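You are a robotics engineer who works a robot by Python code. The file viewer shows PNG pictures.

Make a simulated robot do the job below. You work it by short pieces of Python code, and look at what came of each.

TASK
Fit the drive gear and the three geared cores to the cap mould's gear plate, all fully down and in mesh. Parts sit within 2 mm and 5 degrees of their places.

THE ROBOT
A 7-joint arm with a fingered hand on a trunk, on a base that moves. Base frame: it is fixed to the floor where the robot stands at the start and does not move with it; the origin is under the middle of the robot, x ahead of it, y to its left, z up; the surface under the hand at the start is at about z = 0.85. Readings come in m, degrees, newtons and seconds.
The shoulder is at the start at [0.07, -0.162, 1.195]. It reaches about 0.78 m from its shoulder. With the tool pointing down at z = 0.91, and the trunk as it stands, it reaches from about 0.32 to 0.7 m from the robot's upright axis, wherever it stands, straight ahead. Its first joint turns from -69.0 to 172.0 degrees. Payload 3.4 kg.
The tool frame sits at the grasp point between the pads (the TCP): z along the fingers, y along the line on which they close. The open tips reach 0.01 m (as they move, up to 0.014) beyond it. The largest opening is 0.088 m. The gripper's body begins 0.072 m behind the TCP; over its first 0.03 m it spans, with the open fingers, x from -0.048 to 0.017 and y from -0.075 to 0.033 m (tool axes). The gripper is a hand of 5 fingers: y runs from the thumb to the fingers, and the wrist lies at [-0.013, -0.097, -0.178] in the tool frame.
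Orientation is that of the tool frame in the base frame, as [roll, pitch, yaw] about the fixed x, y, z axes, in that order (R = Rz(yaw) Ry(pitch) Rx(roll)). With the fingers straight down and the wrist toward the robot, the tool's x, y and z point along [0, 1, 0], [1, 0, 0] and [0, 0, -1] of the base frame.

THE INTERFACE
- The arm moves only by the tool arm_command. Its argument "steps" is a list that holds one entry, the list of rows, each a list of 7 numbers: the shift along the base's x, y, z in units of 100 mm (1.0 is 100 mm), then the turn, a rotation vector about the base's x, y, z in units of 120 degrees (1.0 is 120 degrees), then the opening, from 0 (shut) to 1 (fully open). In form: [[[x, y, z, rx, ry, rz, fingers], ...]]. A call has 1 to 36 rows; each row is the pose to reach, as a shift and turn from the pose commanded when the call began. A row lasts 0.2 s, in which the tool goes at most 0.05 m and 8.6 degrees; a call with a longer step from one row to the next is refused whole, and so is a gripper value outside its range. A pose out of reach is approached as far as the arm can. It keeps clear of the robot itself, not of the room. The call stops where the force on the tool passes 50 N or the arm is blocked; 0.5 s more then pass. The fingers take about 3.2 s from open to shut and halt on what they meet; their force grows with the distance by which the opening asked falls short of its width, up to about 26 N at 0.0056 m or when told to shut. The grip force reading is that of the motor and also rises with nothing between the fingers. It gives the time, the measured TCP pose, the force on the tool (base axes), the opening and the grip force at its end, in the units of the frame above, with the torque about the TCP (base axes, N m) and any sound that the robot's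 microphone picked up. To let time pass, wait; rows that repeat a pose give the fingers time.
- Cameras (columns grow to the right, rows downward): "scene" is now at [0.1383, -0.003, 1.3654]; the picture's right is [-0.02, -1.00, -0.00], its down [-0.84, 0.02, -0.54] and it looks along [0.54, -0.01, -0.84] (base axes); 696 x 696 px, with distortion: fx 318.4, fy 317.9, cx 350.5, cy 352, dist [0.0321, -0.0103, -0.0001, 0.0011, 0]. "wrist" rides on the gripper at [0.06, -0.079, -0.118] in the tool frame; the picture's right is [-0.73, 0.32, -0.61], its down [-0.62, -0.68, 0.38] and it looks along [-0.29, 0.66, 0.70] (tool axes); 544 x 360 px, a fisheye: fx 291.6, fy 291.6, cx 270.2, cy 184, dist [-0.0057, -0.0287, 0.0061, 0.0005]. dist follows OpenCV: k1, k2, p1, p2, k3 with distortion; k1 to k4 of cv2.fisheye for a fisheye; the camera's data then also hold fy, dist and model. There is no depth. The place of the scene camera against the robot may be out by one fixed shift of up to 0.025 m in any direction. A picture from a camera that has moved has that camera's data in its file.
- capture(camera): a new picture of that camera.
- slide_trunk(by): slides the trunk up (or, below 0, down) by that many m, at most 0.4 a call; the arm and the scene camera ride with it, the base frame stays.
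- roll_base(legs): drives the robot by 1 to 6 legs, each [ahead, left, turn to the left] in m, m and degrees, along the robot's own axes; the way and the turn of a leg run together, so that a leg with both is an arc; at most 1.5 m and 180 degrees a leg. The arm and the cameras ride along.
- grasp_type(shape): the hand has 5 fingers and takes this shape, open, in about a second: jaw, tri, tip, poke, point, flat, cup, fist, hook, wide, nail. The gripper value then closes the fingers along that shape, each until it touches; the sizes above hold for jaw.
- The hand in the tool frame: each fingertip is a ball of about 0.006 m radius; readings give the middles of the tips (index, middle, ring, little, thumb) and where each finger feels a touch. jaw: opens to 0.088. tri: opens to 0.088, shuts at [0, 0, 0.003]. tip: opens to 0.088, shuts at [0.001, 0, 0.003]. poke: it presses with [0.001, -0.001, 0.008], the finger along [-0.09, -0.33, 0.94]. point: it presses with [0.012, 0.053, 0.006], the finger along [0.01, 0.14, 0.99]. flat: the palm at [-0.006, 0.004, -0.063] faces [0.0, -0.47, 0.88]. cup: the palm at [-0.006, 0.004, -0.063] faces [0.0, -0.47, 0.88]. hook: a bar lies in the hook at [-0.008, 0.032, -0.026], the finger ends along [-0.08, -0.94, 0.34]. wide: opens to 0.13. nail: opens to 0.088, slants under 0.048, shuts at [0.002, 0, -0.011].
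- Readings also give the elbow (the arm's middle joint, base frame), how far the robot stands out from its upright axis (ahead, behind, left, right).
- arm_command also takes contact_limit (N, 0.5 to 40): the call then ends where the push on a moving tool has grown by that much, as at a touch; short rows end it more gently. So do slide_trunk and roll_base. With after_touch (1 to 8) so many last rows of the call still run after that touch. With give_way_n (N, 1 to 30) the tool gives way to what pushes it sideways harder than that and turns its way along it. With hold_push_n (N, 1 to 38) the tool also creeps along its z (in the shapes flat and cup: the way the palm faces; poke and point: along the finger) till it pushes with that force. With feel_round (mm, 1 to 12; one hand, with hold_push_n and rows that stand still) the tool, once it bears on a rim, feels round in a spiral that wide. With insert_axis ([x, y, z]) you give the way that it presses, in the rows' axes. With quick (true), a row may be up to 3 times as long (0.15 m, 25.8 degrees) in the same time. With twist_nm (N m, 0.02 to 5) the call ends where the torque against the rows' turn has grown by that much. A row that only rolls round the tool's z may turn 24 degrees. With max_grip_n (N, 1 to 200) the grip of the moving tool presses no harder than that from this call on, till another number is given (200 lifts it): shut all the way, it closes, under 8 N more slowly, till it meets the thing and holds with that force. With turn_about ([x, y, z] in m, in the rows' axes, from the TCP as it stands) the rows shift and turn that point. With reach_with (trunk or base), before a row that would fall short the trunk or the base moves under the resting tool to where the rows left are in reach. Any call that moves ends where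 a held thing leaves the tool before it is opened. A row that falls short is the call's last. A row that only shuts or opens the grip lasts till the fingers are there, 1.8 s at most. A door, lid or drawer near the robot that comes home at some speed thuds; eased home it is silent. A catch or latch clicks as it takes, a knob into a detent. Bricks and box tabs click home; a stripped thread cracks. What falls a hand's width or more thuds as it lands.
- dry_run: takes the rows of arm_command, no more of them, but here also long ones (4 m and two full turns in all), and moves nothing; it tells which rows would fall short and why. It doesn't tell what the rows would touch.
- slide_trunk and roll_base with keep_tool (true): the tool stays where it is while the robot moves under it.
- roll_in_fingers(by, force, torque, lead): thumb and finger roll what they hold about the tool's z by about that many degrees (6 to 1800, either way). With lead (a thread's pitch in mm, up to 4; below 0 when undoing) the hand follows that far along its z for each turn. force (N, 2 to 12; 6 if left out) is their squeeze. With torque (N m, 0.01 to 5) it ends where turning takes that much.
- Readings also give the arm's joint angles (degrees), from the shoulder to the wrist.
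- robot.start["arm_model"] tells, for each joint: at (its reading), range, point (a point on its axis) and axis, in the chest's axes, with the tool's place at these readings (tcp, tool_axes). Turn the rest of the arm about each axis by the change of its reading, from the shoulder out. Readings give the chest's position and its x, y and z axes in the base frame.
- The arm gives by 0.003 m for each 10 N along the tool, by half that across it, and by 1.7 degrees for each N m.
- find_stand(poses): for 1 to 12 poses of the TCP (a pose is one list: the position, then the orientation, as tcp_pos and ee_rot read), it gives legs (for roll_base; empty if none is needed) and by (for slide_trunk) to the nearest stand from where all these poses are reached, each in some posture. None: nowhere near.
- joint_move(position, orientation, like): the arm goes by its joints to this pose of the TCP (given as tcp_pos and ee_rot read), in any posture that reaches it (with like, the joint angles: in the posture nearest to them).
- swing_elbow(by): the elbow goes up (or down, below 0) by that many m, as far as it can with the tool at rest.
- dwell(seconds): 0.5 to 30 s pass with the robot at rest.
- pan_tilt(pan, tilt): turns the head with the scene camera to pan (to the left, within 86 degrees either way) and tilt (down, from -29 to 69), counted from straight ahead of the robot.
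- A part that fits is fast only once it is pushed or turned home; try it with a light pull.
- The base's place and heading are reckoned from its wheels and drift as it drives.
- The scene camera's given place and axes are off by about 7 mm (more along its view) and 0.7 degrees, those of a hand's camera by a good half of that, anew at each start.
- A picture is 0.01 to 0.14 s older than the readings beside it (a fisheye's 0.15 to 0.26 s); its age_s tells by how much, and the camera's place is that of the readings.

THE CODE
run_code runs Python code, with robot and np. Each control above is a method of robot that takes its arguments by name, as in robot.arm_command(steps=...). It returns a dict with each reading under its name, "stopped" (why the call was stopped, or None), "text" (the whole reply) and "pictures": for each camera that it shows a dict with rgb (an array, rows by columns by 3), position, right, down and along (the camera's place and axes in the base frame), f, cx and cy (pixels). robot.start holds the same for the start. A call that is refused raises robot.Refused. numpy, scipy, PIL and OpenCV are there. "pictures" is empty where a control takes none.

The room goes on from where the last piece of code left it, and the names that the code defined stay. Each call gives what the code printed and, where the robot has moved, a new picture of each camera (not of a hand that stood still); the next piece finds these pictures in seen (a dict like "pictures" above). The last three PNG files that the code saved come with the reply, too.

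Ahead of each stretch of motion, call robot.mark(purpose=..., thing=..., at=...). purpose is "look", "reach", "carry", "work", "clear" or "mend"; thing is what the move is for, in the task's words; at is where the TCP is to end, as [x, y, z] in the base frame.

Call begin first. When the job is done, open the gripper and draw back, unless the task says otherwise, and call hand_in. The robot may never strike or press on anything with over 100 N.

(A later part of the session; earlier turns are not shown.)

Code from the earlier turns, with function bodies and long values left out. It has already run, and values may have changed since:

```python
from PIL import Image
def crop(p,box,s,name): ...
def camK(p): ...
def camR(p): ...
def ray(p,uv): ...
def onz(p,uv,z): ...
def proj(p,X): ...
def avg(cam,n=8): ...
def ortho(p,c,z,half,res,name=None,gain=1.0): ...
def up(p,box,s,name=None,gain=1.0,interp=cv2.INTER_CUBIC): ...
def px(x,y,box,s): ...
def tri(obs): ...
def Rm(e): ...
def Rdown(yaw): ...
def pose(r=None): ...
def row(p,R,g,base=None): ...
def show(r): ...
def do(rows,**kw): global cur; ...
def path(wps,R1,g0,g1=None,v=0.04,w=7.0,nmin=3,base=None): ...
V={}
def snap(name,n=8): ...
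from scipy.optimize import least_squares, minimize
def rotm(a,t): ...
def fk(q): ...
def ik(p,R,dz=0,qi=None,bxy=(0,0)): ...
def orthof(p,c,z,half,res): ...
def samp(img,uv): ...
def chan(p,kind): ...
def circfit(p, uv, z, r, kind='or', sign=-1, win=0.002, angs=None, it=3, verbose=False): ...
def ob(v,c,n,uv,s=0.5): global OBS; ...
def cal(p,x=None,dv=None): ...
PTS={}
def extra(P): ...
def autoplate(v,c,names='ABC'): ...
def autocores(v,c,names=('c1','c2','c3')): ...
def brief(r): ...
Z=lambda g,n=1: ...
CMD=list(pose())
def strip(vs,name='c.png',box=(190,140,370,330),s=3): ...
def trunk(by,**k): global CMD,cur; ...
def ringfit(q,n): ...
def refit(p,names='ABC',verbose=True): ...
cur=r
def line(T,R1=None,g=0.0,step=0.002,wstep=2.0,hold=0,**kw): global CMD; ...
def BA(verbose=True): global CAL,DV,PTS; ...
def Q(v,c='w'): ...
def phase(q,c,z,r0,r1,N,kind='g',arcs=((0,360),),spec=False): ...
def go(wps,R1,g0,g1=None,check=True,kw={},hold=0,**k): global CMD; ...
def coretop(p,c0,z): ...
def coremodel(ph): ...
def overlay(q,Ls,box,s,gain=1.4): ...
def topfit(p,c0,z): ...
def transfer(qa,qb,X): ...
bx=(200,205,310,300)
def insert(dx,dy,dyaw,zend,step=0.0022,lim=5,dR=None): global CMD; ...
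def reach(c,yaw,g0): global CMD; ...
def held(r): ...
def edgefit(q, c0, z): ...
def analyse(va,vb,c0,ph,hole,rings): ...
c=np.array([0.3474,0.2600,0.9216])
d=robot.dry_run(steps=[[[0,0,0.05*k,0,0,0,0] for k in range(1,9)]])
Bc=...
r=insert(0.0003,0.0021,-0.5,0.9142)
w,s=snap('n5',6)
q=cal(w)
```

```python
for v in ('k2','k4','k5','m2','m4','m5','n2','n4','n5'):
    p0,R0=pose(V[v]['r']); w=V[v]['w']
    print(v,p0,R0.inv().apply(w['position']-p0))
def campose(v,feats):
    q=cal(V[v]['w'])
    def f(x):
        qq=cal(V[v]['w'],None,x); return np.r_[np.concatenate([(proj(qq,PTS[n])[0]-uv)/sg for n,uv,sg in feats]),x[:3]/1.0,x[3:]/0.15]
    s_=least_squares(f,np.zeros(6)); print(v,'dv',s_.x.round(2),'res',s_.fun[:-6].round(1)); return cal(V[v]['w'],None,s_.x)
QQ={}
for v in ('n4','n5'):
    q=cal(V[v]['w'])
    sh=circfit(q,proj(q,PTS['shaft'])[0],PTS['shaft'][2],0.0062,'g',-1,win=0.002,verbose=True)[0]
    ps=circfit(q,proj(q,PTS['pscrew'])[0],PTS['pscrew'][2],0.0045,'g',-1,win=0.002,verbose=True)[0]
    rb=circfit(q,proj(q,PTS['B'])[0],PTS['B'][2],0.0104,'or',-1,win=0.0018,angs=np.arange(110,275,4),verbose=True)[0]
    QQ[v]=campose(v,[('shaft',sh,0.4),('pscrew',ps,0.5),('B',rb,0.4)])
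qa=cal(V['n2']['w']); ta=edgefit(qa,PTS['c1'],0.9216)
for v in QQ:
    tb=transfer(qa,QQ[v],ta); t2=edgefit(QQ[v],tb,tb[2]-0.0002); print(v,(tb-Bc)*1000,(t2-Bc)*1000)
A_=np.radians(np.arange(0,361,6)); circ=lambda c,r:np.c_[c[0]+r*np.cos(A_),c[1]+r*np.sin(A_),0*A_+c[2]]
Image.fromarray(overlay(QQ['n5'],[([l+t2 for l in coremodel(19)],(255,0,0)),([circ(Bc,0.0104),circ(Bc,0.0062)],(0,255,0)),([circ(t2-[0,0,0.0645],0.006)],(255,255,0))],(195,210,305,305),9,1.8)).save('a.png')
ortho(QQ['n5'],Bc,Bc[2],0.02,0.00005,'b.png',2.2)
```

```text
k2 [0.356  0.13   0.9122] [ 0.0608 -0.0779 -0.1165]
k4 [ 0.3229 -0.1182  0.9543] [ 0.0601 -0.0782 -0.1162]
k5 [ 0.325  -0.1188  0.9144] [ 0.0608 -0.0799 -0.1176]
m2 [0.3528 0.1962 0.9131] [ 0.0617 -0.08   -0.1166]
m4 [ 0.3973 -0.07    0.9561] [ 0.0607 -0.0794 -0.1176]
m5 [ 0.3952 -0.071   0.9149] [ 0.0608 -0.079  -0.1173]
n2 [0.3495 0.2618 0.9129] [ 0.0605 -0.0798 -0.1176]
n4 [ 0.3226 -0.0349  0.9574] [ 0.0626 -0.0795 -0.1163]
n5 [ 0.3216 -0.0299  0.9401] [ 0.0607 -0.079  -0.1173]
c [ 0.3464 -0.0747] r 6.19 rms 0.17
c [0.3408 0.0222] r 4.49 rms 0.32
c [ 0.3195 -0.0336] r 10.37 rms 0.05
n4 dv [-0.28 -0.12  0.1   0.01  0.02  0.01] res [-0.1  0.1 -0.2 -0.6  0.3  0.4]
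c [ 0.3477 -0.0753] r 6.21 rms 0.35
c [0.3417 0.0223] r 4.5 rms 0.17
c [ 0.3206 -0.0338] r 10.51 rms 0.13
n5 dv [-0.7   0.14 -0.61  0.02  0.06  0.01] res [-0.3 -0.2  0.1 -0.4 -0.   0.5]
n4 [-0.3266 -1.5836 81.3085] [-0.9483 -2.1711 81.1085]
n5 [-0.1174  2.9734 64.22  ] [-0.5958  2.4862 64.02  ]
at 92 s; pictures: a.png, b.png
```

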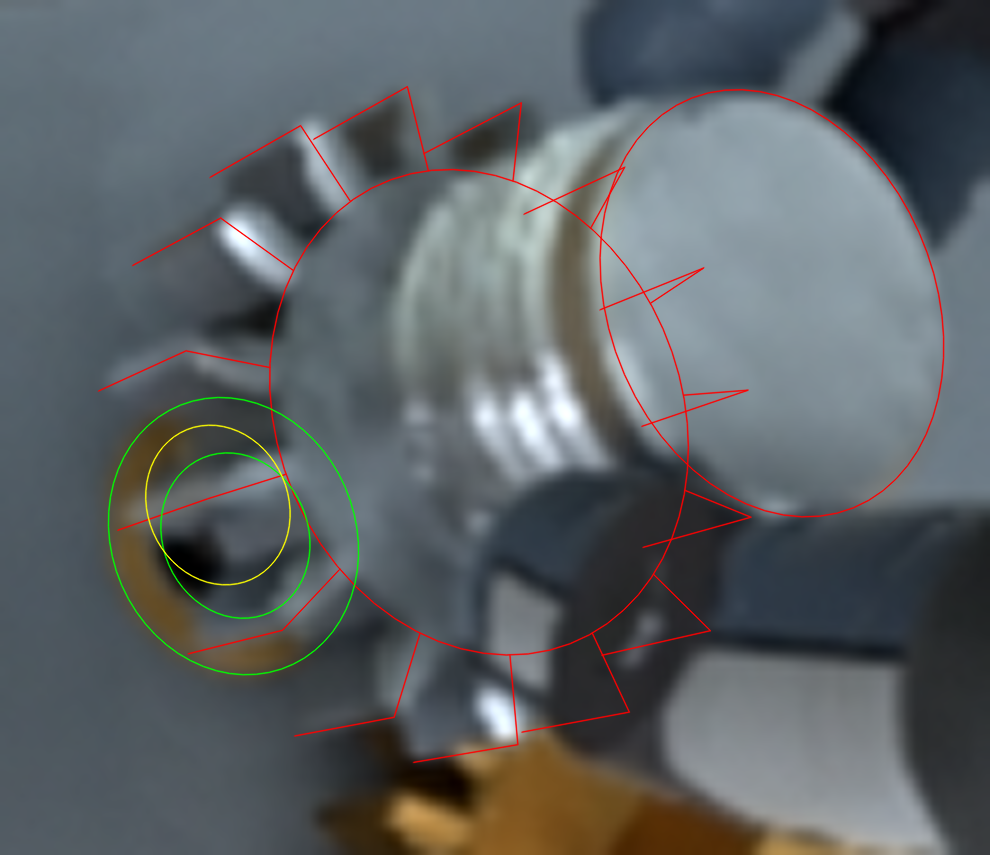

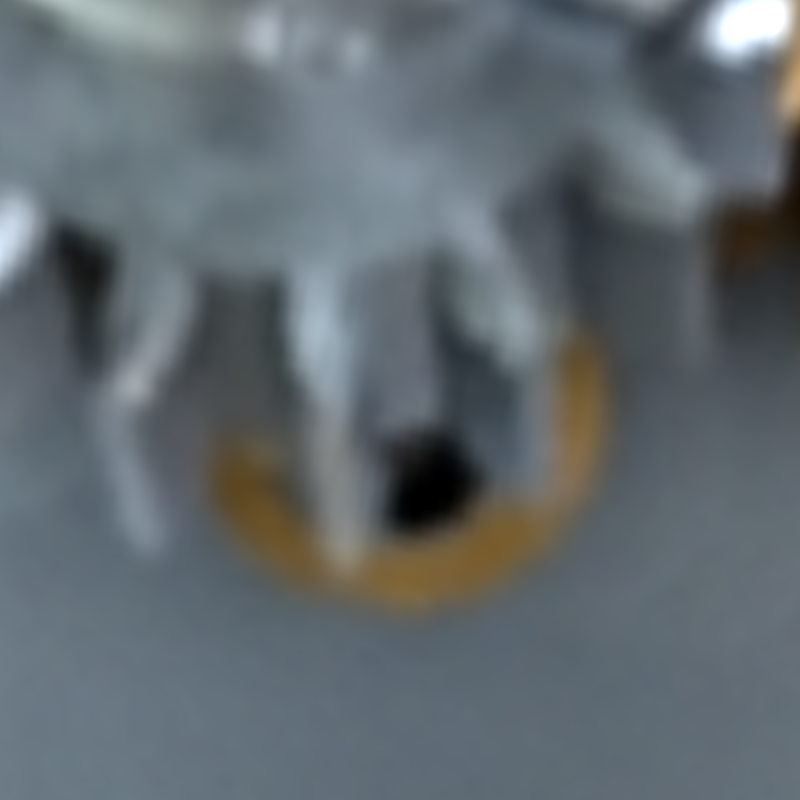

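```python
CMD=[np.array([0.3203,-0.0311,0.9401]),Rdown(138.5)]
robot.mark(purpose='carry',thing='third geared core',at=[0.3206,-0.0324,0.915])
dx,dy=0.0003,-0.0013
zs=[0.001,0.0,-0.0015,-0.003]+list(np.linspace(-0.005,-0.0258,11))
rows=[[dx*10,dy*10,z*10,0,0,0,0] for z in zs]
r=do(rows+[rows[-1]]*2,contact_limit=5); brief(r)
CMD[0]=CMD[0]+[dx,dy,zs[-1]]
if r['stopped']: CMD[0][2]=r['tcp_pos'][2]
w,s=snap('n6',6)
q=cal(w)
sh=circfit(q,proj(q,PTS['shaft'])[0],PTS['shaft'][2],0.0062,'g',-1,win=0.002,verbose=True)[0]
ps=circfit(q,proj(q,PTS['pscrew'])[0],PTS['pscrew'][2],0.0045,'g',-1,win=0.002,verbose=True)[0]
q=campose('n6',[('shaft',sh,0.5),('pscrew',ps,0.5)])
Image.fromarray(overlay(q,[([l+Bc+[0,0,0.0405] for l in coremodel(19)],(255,0,0))],bx,9)).save('b.png')
up(w,(150,190,350,360),5,'a.png',1.4)
```

```text
clock: 96.0
tcp_pos: [0.3198, -0.0326, 0.9186]
ee_rot: [179.9, -0.2, 138.3]
force: [0.1, 0.0, -1.3]
moment: [-0.06, 0.03, -0.02]
opening: 0.0191
gripper_force: 11.1
shape: tri
fingertips: [[0.0074, 0.0142, 0.0032], [-0.008, 0.0136, 0.0029], [-0.0222, -0.004, -0.0548], [-0.0308, -0.0041, -0.0591], [-0.0015, -0.0176, 0.0023]]
touch: [[0.0048, 0.0113, 0.0034], [-0.0059, 0.0108, 0.0026], -, -, [-0.0016, -0.0136, 0.0013]]
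joint angles: [43.1, 45.3, -96.2, 123.9, 11.4, -51.0, 50.3]
joints allow a turn about the tool's z of: [30.0, -50.0]
stopped in row 16: the force on the tool changed by as much as was asked; the commanded pose now lies on the row's line, as far along as the tool got
c [ 0.3451 -0.0734] r 7.11 rms 1.13
c [0.3397 0.0222] r 4.55 rms 0.17
n6 dv [-0.58 -0.75  1.3   0.05 -0.04 -0.05] res [ 0.2  1.   0.  -1.1]
at 96 s; pictures: scene, wrist, b.png, a.png
```

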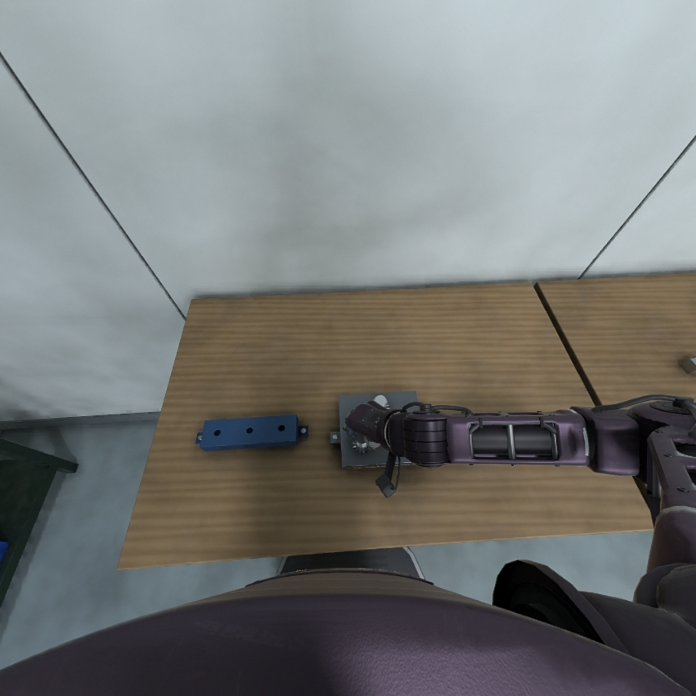

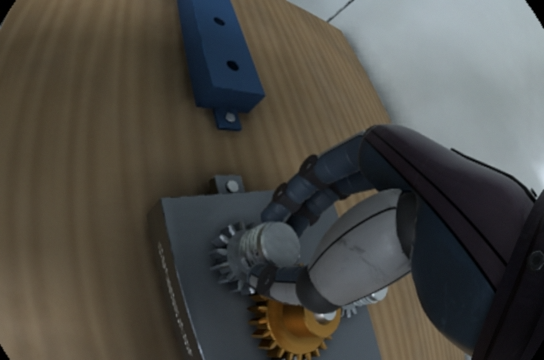

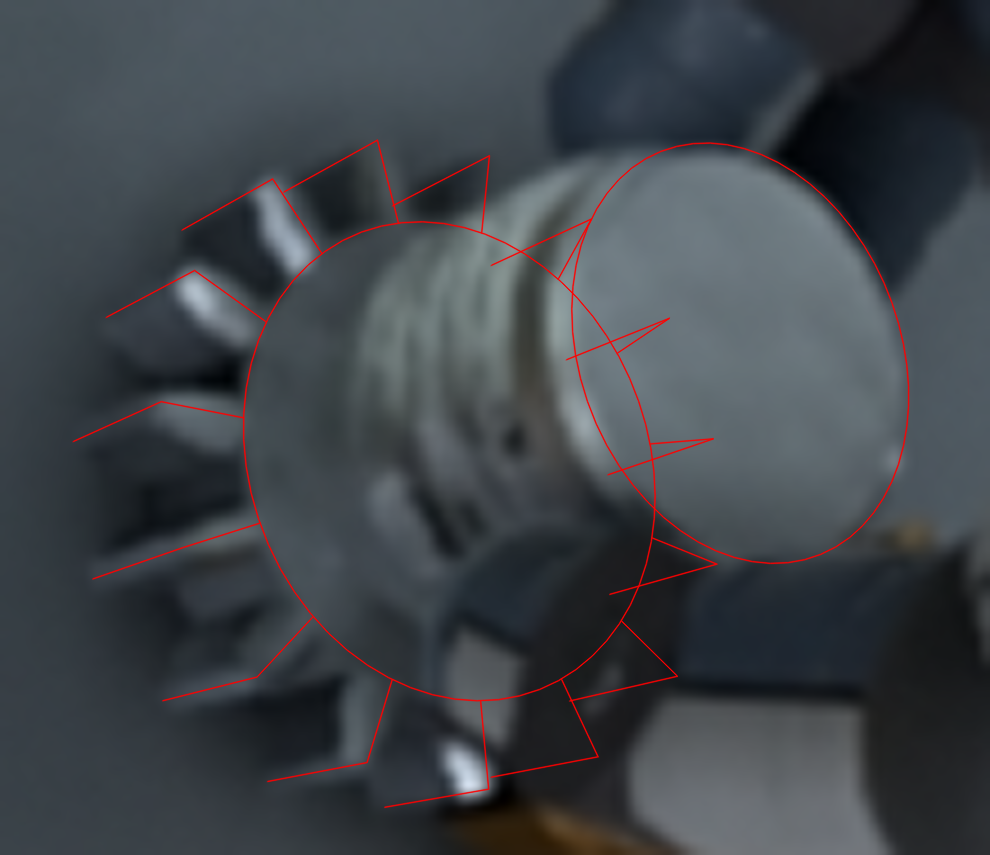

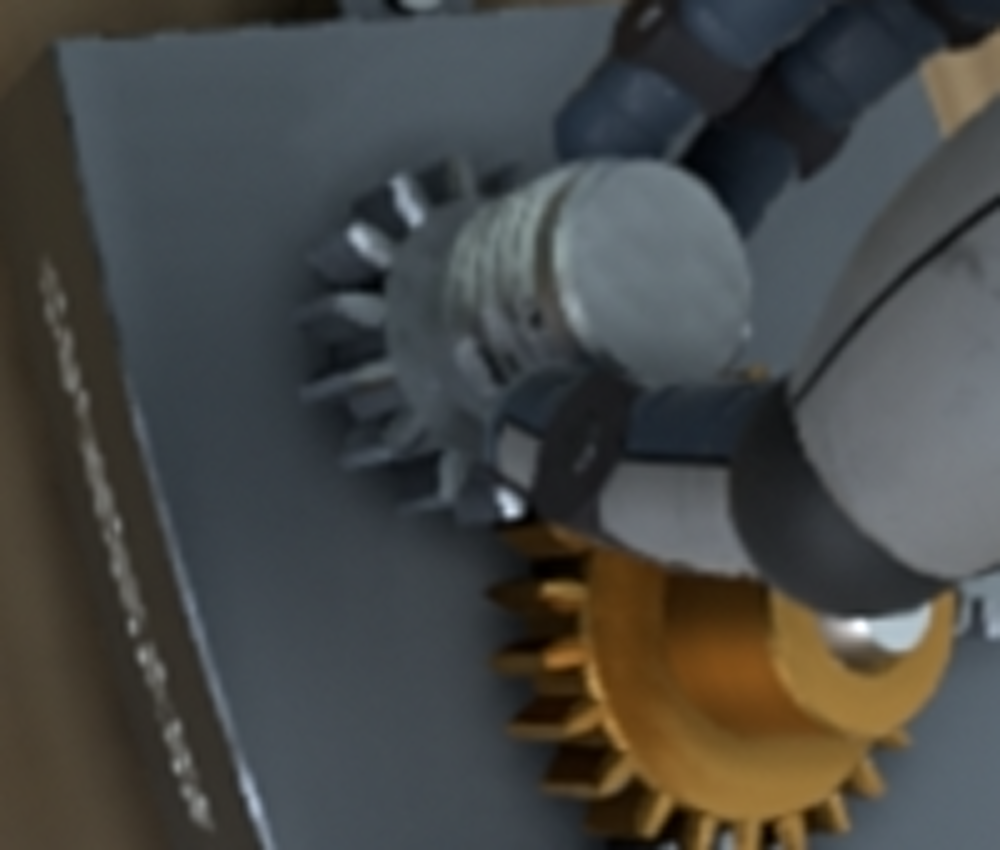

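```python
q=campose('n6',[('corner4',px(54,42,(150,190),5),0.5),('pscrew',ps,0.5)])
print((edgefit(q,Bc,Bc[2]+0.0405)-Bc)*1000)
robot.mark(purpose='clear',thing='third geared core',at=[0.40,-0.135,1.0])
r=do(Z(0.42,1)); brief(r)
snap('n7',4)
if r['opening']>0.033:
    p=CMD[0]
    r=go([p+[0,0,0.02],p+[0.003,-0.003,0.045],[0.40,-0.135,1.0]],Rdown(128),0.42,0.9,v=0.03,hold=2)
    if r:
        w,s=snap('end',10)
        ortho(cal(w),PTS['shaft'],0.8955,0.08,0.00016,'a.png',1.4)
        up(s,(335,385,435,475),10,'b.png',1.3)
        up(w,(10,130,240,350),4.5,'c.png',1.3)
```

```text
n6 dv [ 0.77 -0.19 -0.03  0.01 -0.04  0.05] res [ 0.6  0.7 -0.5 -0.9]
[-0.6004  0.1567 40.5   ]
clock: 97.6
tcp_pos: [0.3201, -0.0326, 0.9184]
ee_rot: [179.9, -0.2, 138.3]
force: [-0.2, 0.4, -0.6]
mean force: [-0.4, 0.11, 0.07]
moment: [-0.01, 0.05, 0.02]
opening: 0.0368
gripper_force: 0.0
shape: tri
fingertips: [[0.0074, 0.0232, 0.0037], [-0.0068, 0.0243, 0.0029], [-0.0209, -0.006, -0.0463], [-0.0298, -0.0073, -0.0521], [0.0, -0.0259, 0.0037]]
joint angles: [43.0, 45.3, -96.1, 123.8, 11.3, -50.9, 50.3]
joints allow a turn about the tool's z of: [30.0, -50.0]
clock: 99.9
tcp_pos: [0.4014, -0.1343, 0.9975]
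ee_rot: [179.8, -0.3, 128.0]
force: [-0.2, -1.0, 0.6]
mean force: [0.3, -0.17, 0.12]
moment: [-0.02, 0.0, 0.02]
opening: 0.0806
gripper_force: 0.1
shape: tri
fingertips: [[0.0062, 0.0456, 0.0044], [-0.0074, 0.0449, 0.0042], [-0.0209, -0.006, -0.0463], [-0.0309, -0.0071, -0.0522], [-0.0005, -0.0466, 0.0016]]
joint angles: [57.9, 62.6, -91.0, 125.4, 35.9, -44.2, 41.8]
joints allow a turn about the tool's z of: [40.0, -220.0]
cmd [ 0.4   -0.135  1.   ] err mm [ 1.4  0.7 -2.5]
at 100 s; pictures: scene, wrist, a.png, b.png, c.png
```

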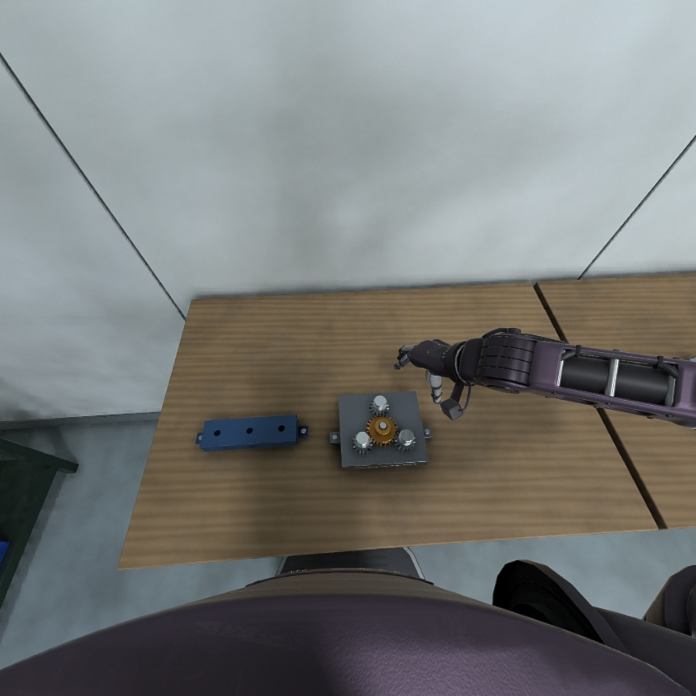

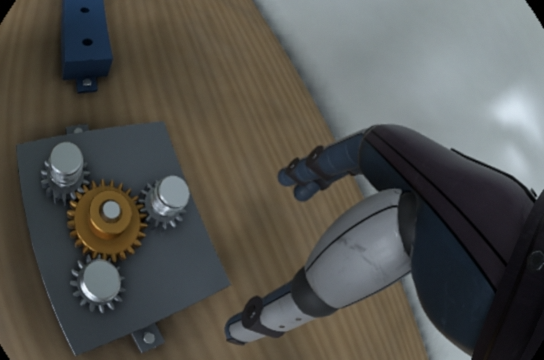

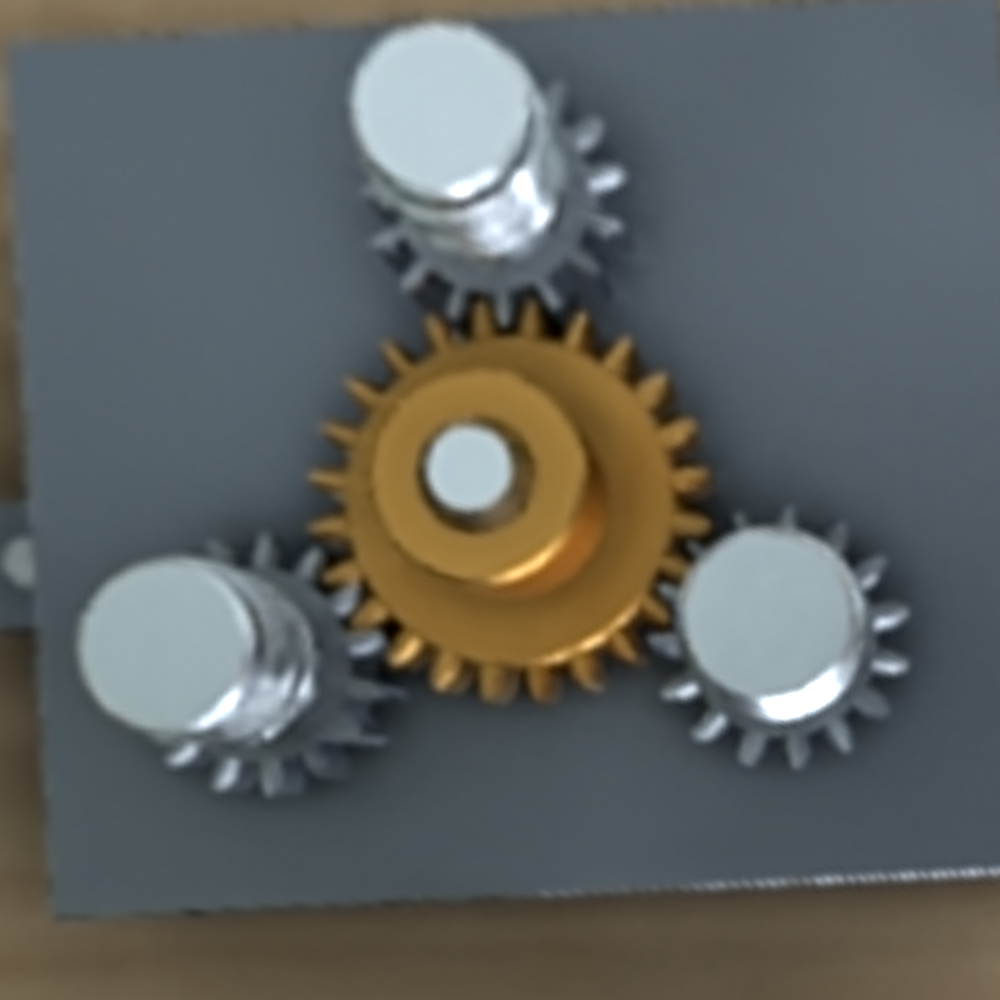

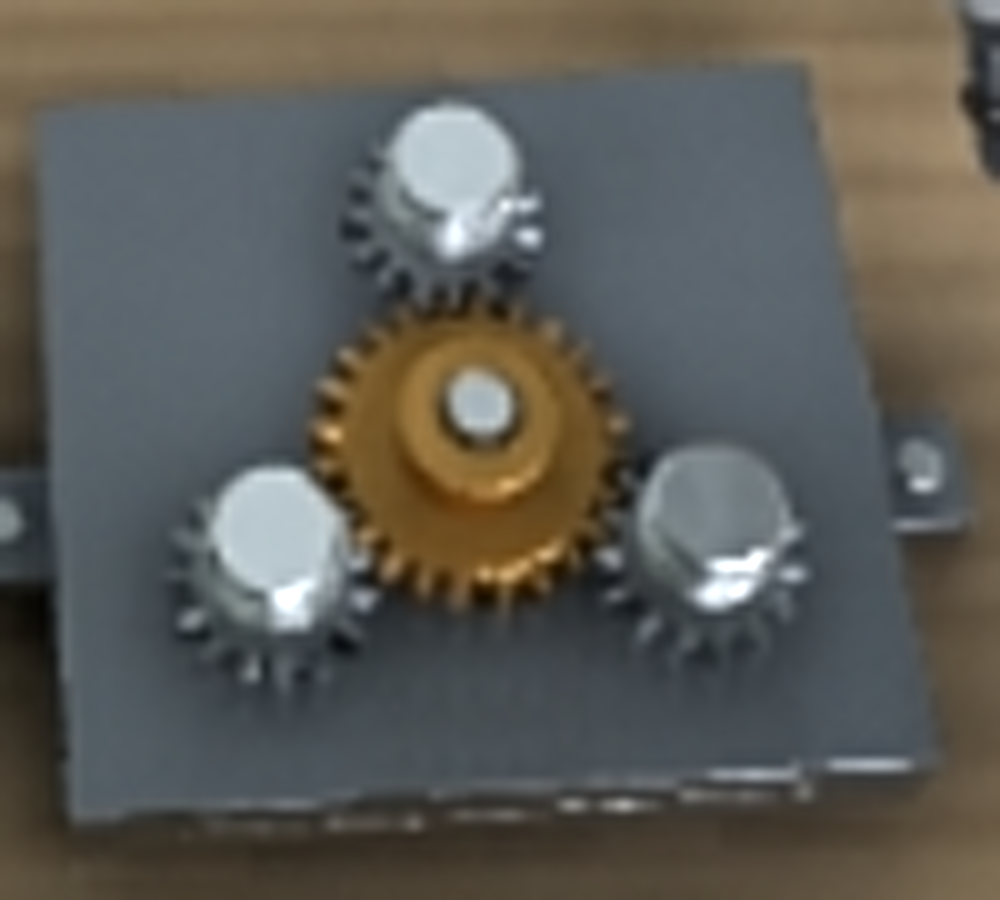

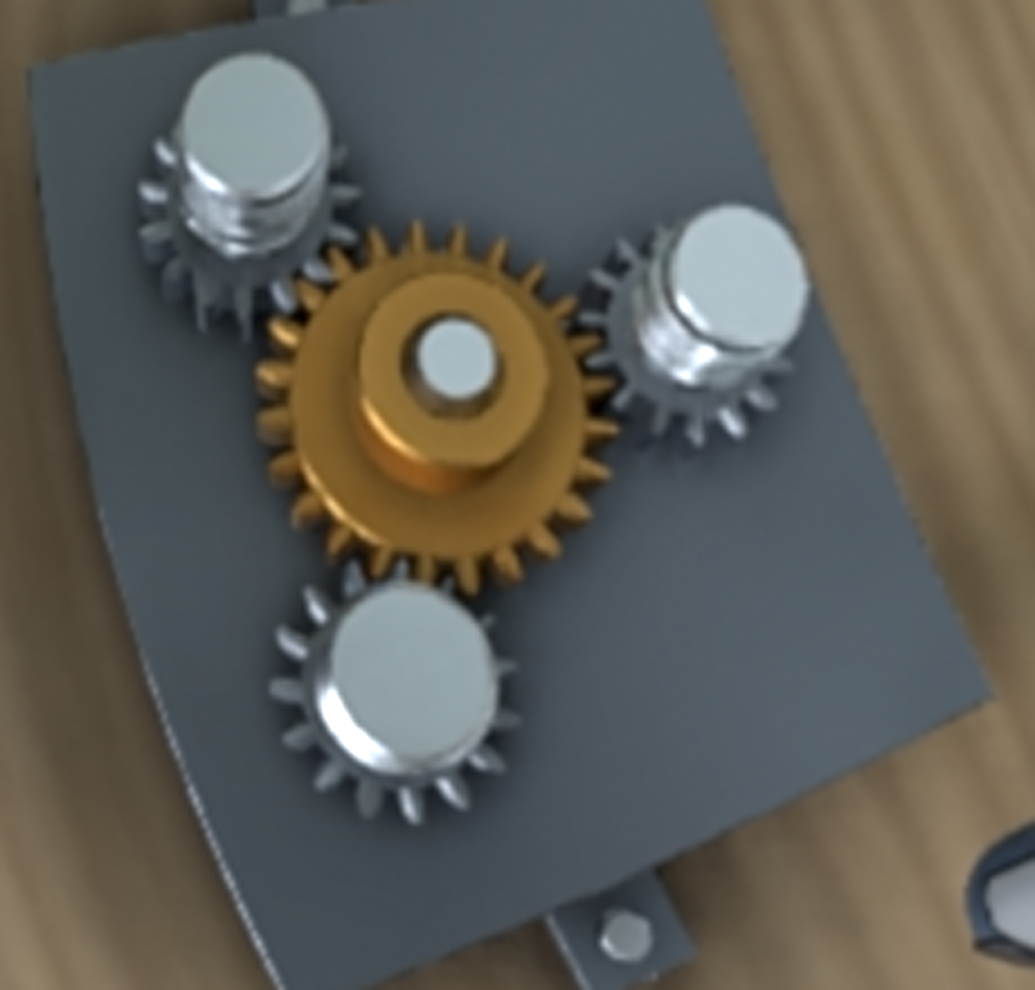

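```python
q=cal(w); bz=(10,130)
sh=circfit(q,proj(q,PTS['shaft'])[0],PTS['shaft'][2],0.0062,'g',-1,win=0.0025,verbose=True)[0]
q=campose('end',[('shaft',sh,0.3),('corner4',px(29,68,bz,4.5),0.5),('corner2',px(993,699,bz,4.5),0.5),('pscrew2',px(626,936,bz,4.5),1.0),('corner',(164,122),1.0)])
qs=cal(s)
for n,uw,us in (('A',(741,275),(451,155)),('B',(256,123),(274,519)),('C',(414,664),(720,497))):
    a=circfit(q,px(*uw,bz,4.5),0.9243,0.012,'g',-1,win=0.0012)[0]; b=circfit(qs,px(*us,(335,385),10),0.9243,0.012,'g',-1,win=0.0015)[0] if n!='C' else px(*us,(335,385),10)
    X,e=tri([(q,a),(qs,b)]); print(n,'top minus seated place, mm',((X-PTS[n]-[0,0,0.0405])*1000).round(1),e,'wrist only',((onz(q,a,0.9243)-PTS[n])*1000).round(1)[:2])
L=[]
for n in 'ABC': L+=[l+PTS[n]+[0,0,0.0405] for l in coremodel(19)]
c0=np.r_[PTS['shaft'][:2],0.8838]
G_=[circ(c0+[0,0,0.012],0.0269),circ(c0+[0,0,0.030],0.016)]+[np.array([c0+[0.0325*np.cos(a),0.0325*np.sin(a),0],c0+[0.0325*np.cos(a),0.0325*np.sin(a),0.012]]) for a in np.radians(8.3+15*np.arange(24))]
Image.fromarray(overlay(q,[(L,(255,0,0)),(G_,(0,255,0))],(25,130,205,325),6,1.3)).save('a.png')
Image.fromarray(overlay(Q('h10'),[(G_,(0,255,0))],(160,205,275,320),9,1.5)).save('b.png')
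```

```text
c [ 0.3459 -0.0765] r 6.08 rms 0.08
end dv [-0.07  0.77  1.21  0.15 -0.03  0.22] res [ 0.2  0.8 -0.9 -0.7  0.7 -1.4 -0.2  0.2 -0.9 -0.8]
A top minus seated place, mm [ 0.5  0.2 -1.5] [array([ 0.2, -0. ]), array([-0. ,  0.1])] wrist only [-0.5 -0.3]
B top minus seated place, mm [ 0.5  0.  -1.4] [array([ 0.1, -0.1]), array([0., 0.])] wrist only [ 0.3 -0.7]
C top minus seated place, mm [0.9 0.5 0. ] [array([ 0., -0.]), array([0., 0.])] wrist only [0.9 0.4]
at 100 s; pictures: a.png, b.png
```

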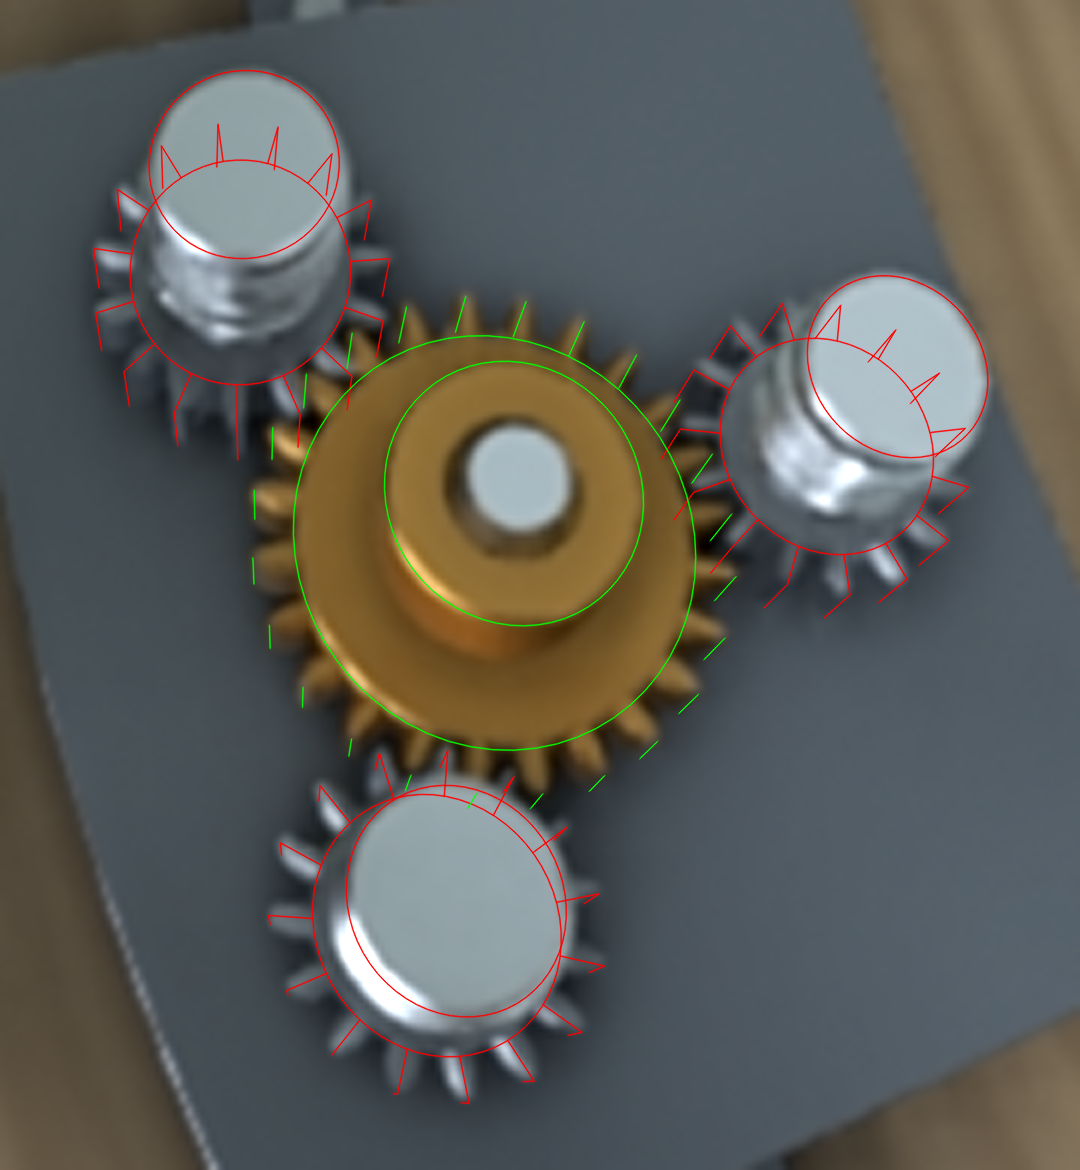

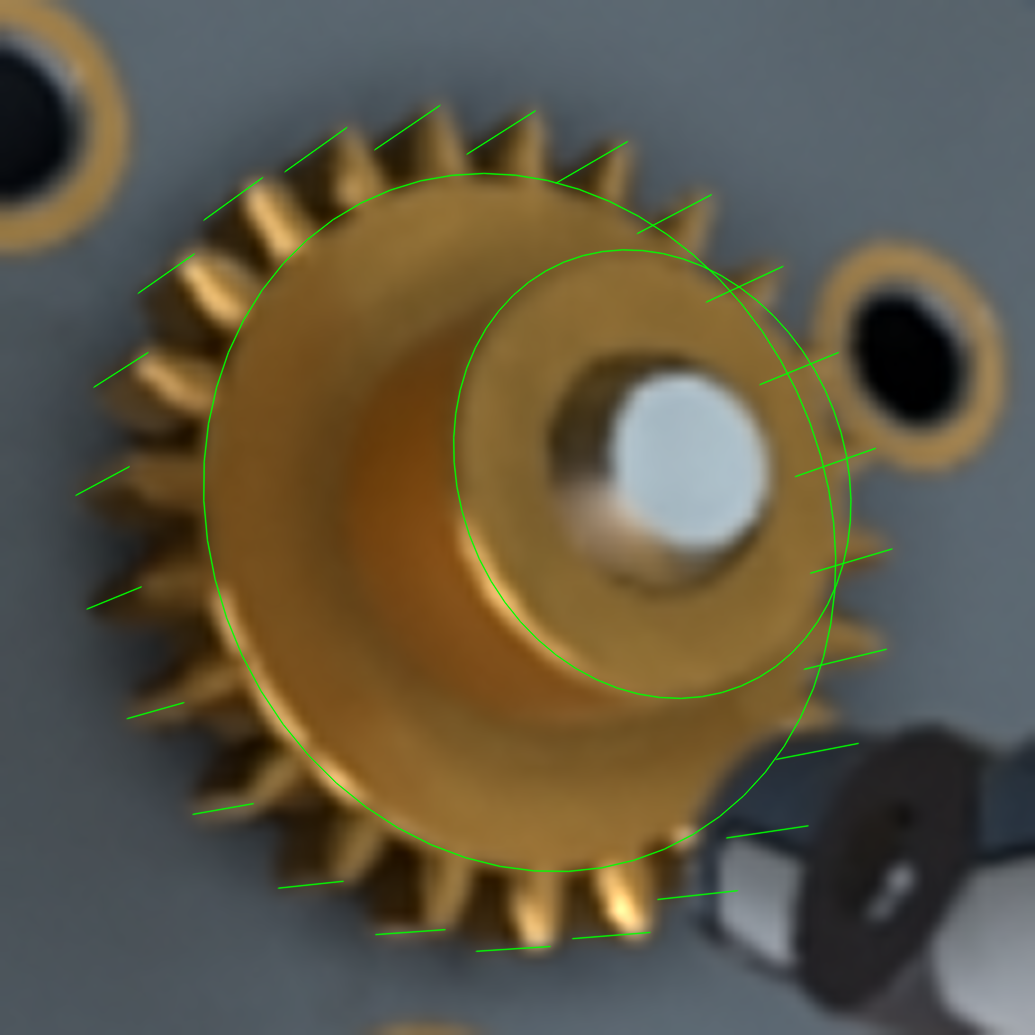

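Request:
hand_in()

```text
Handed in.
```

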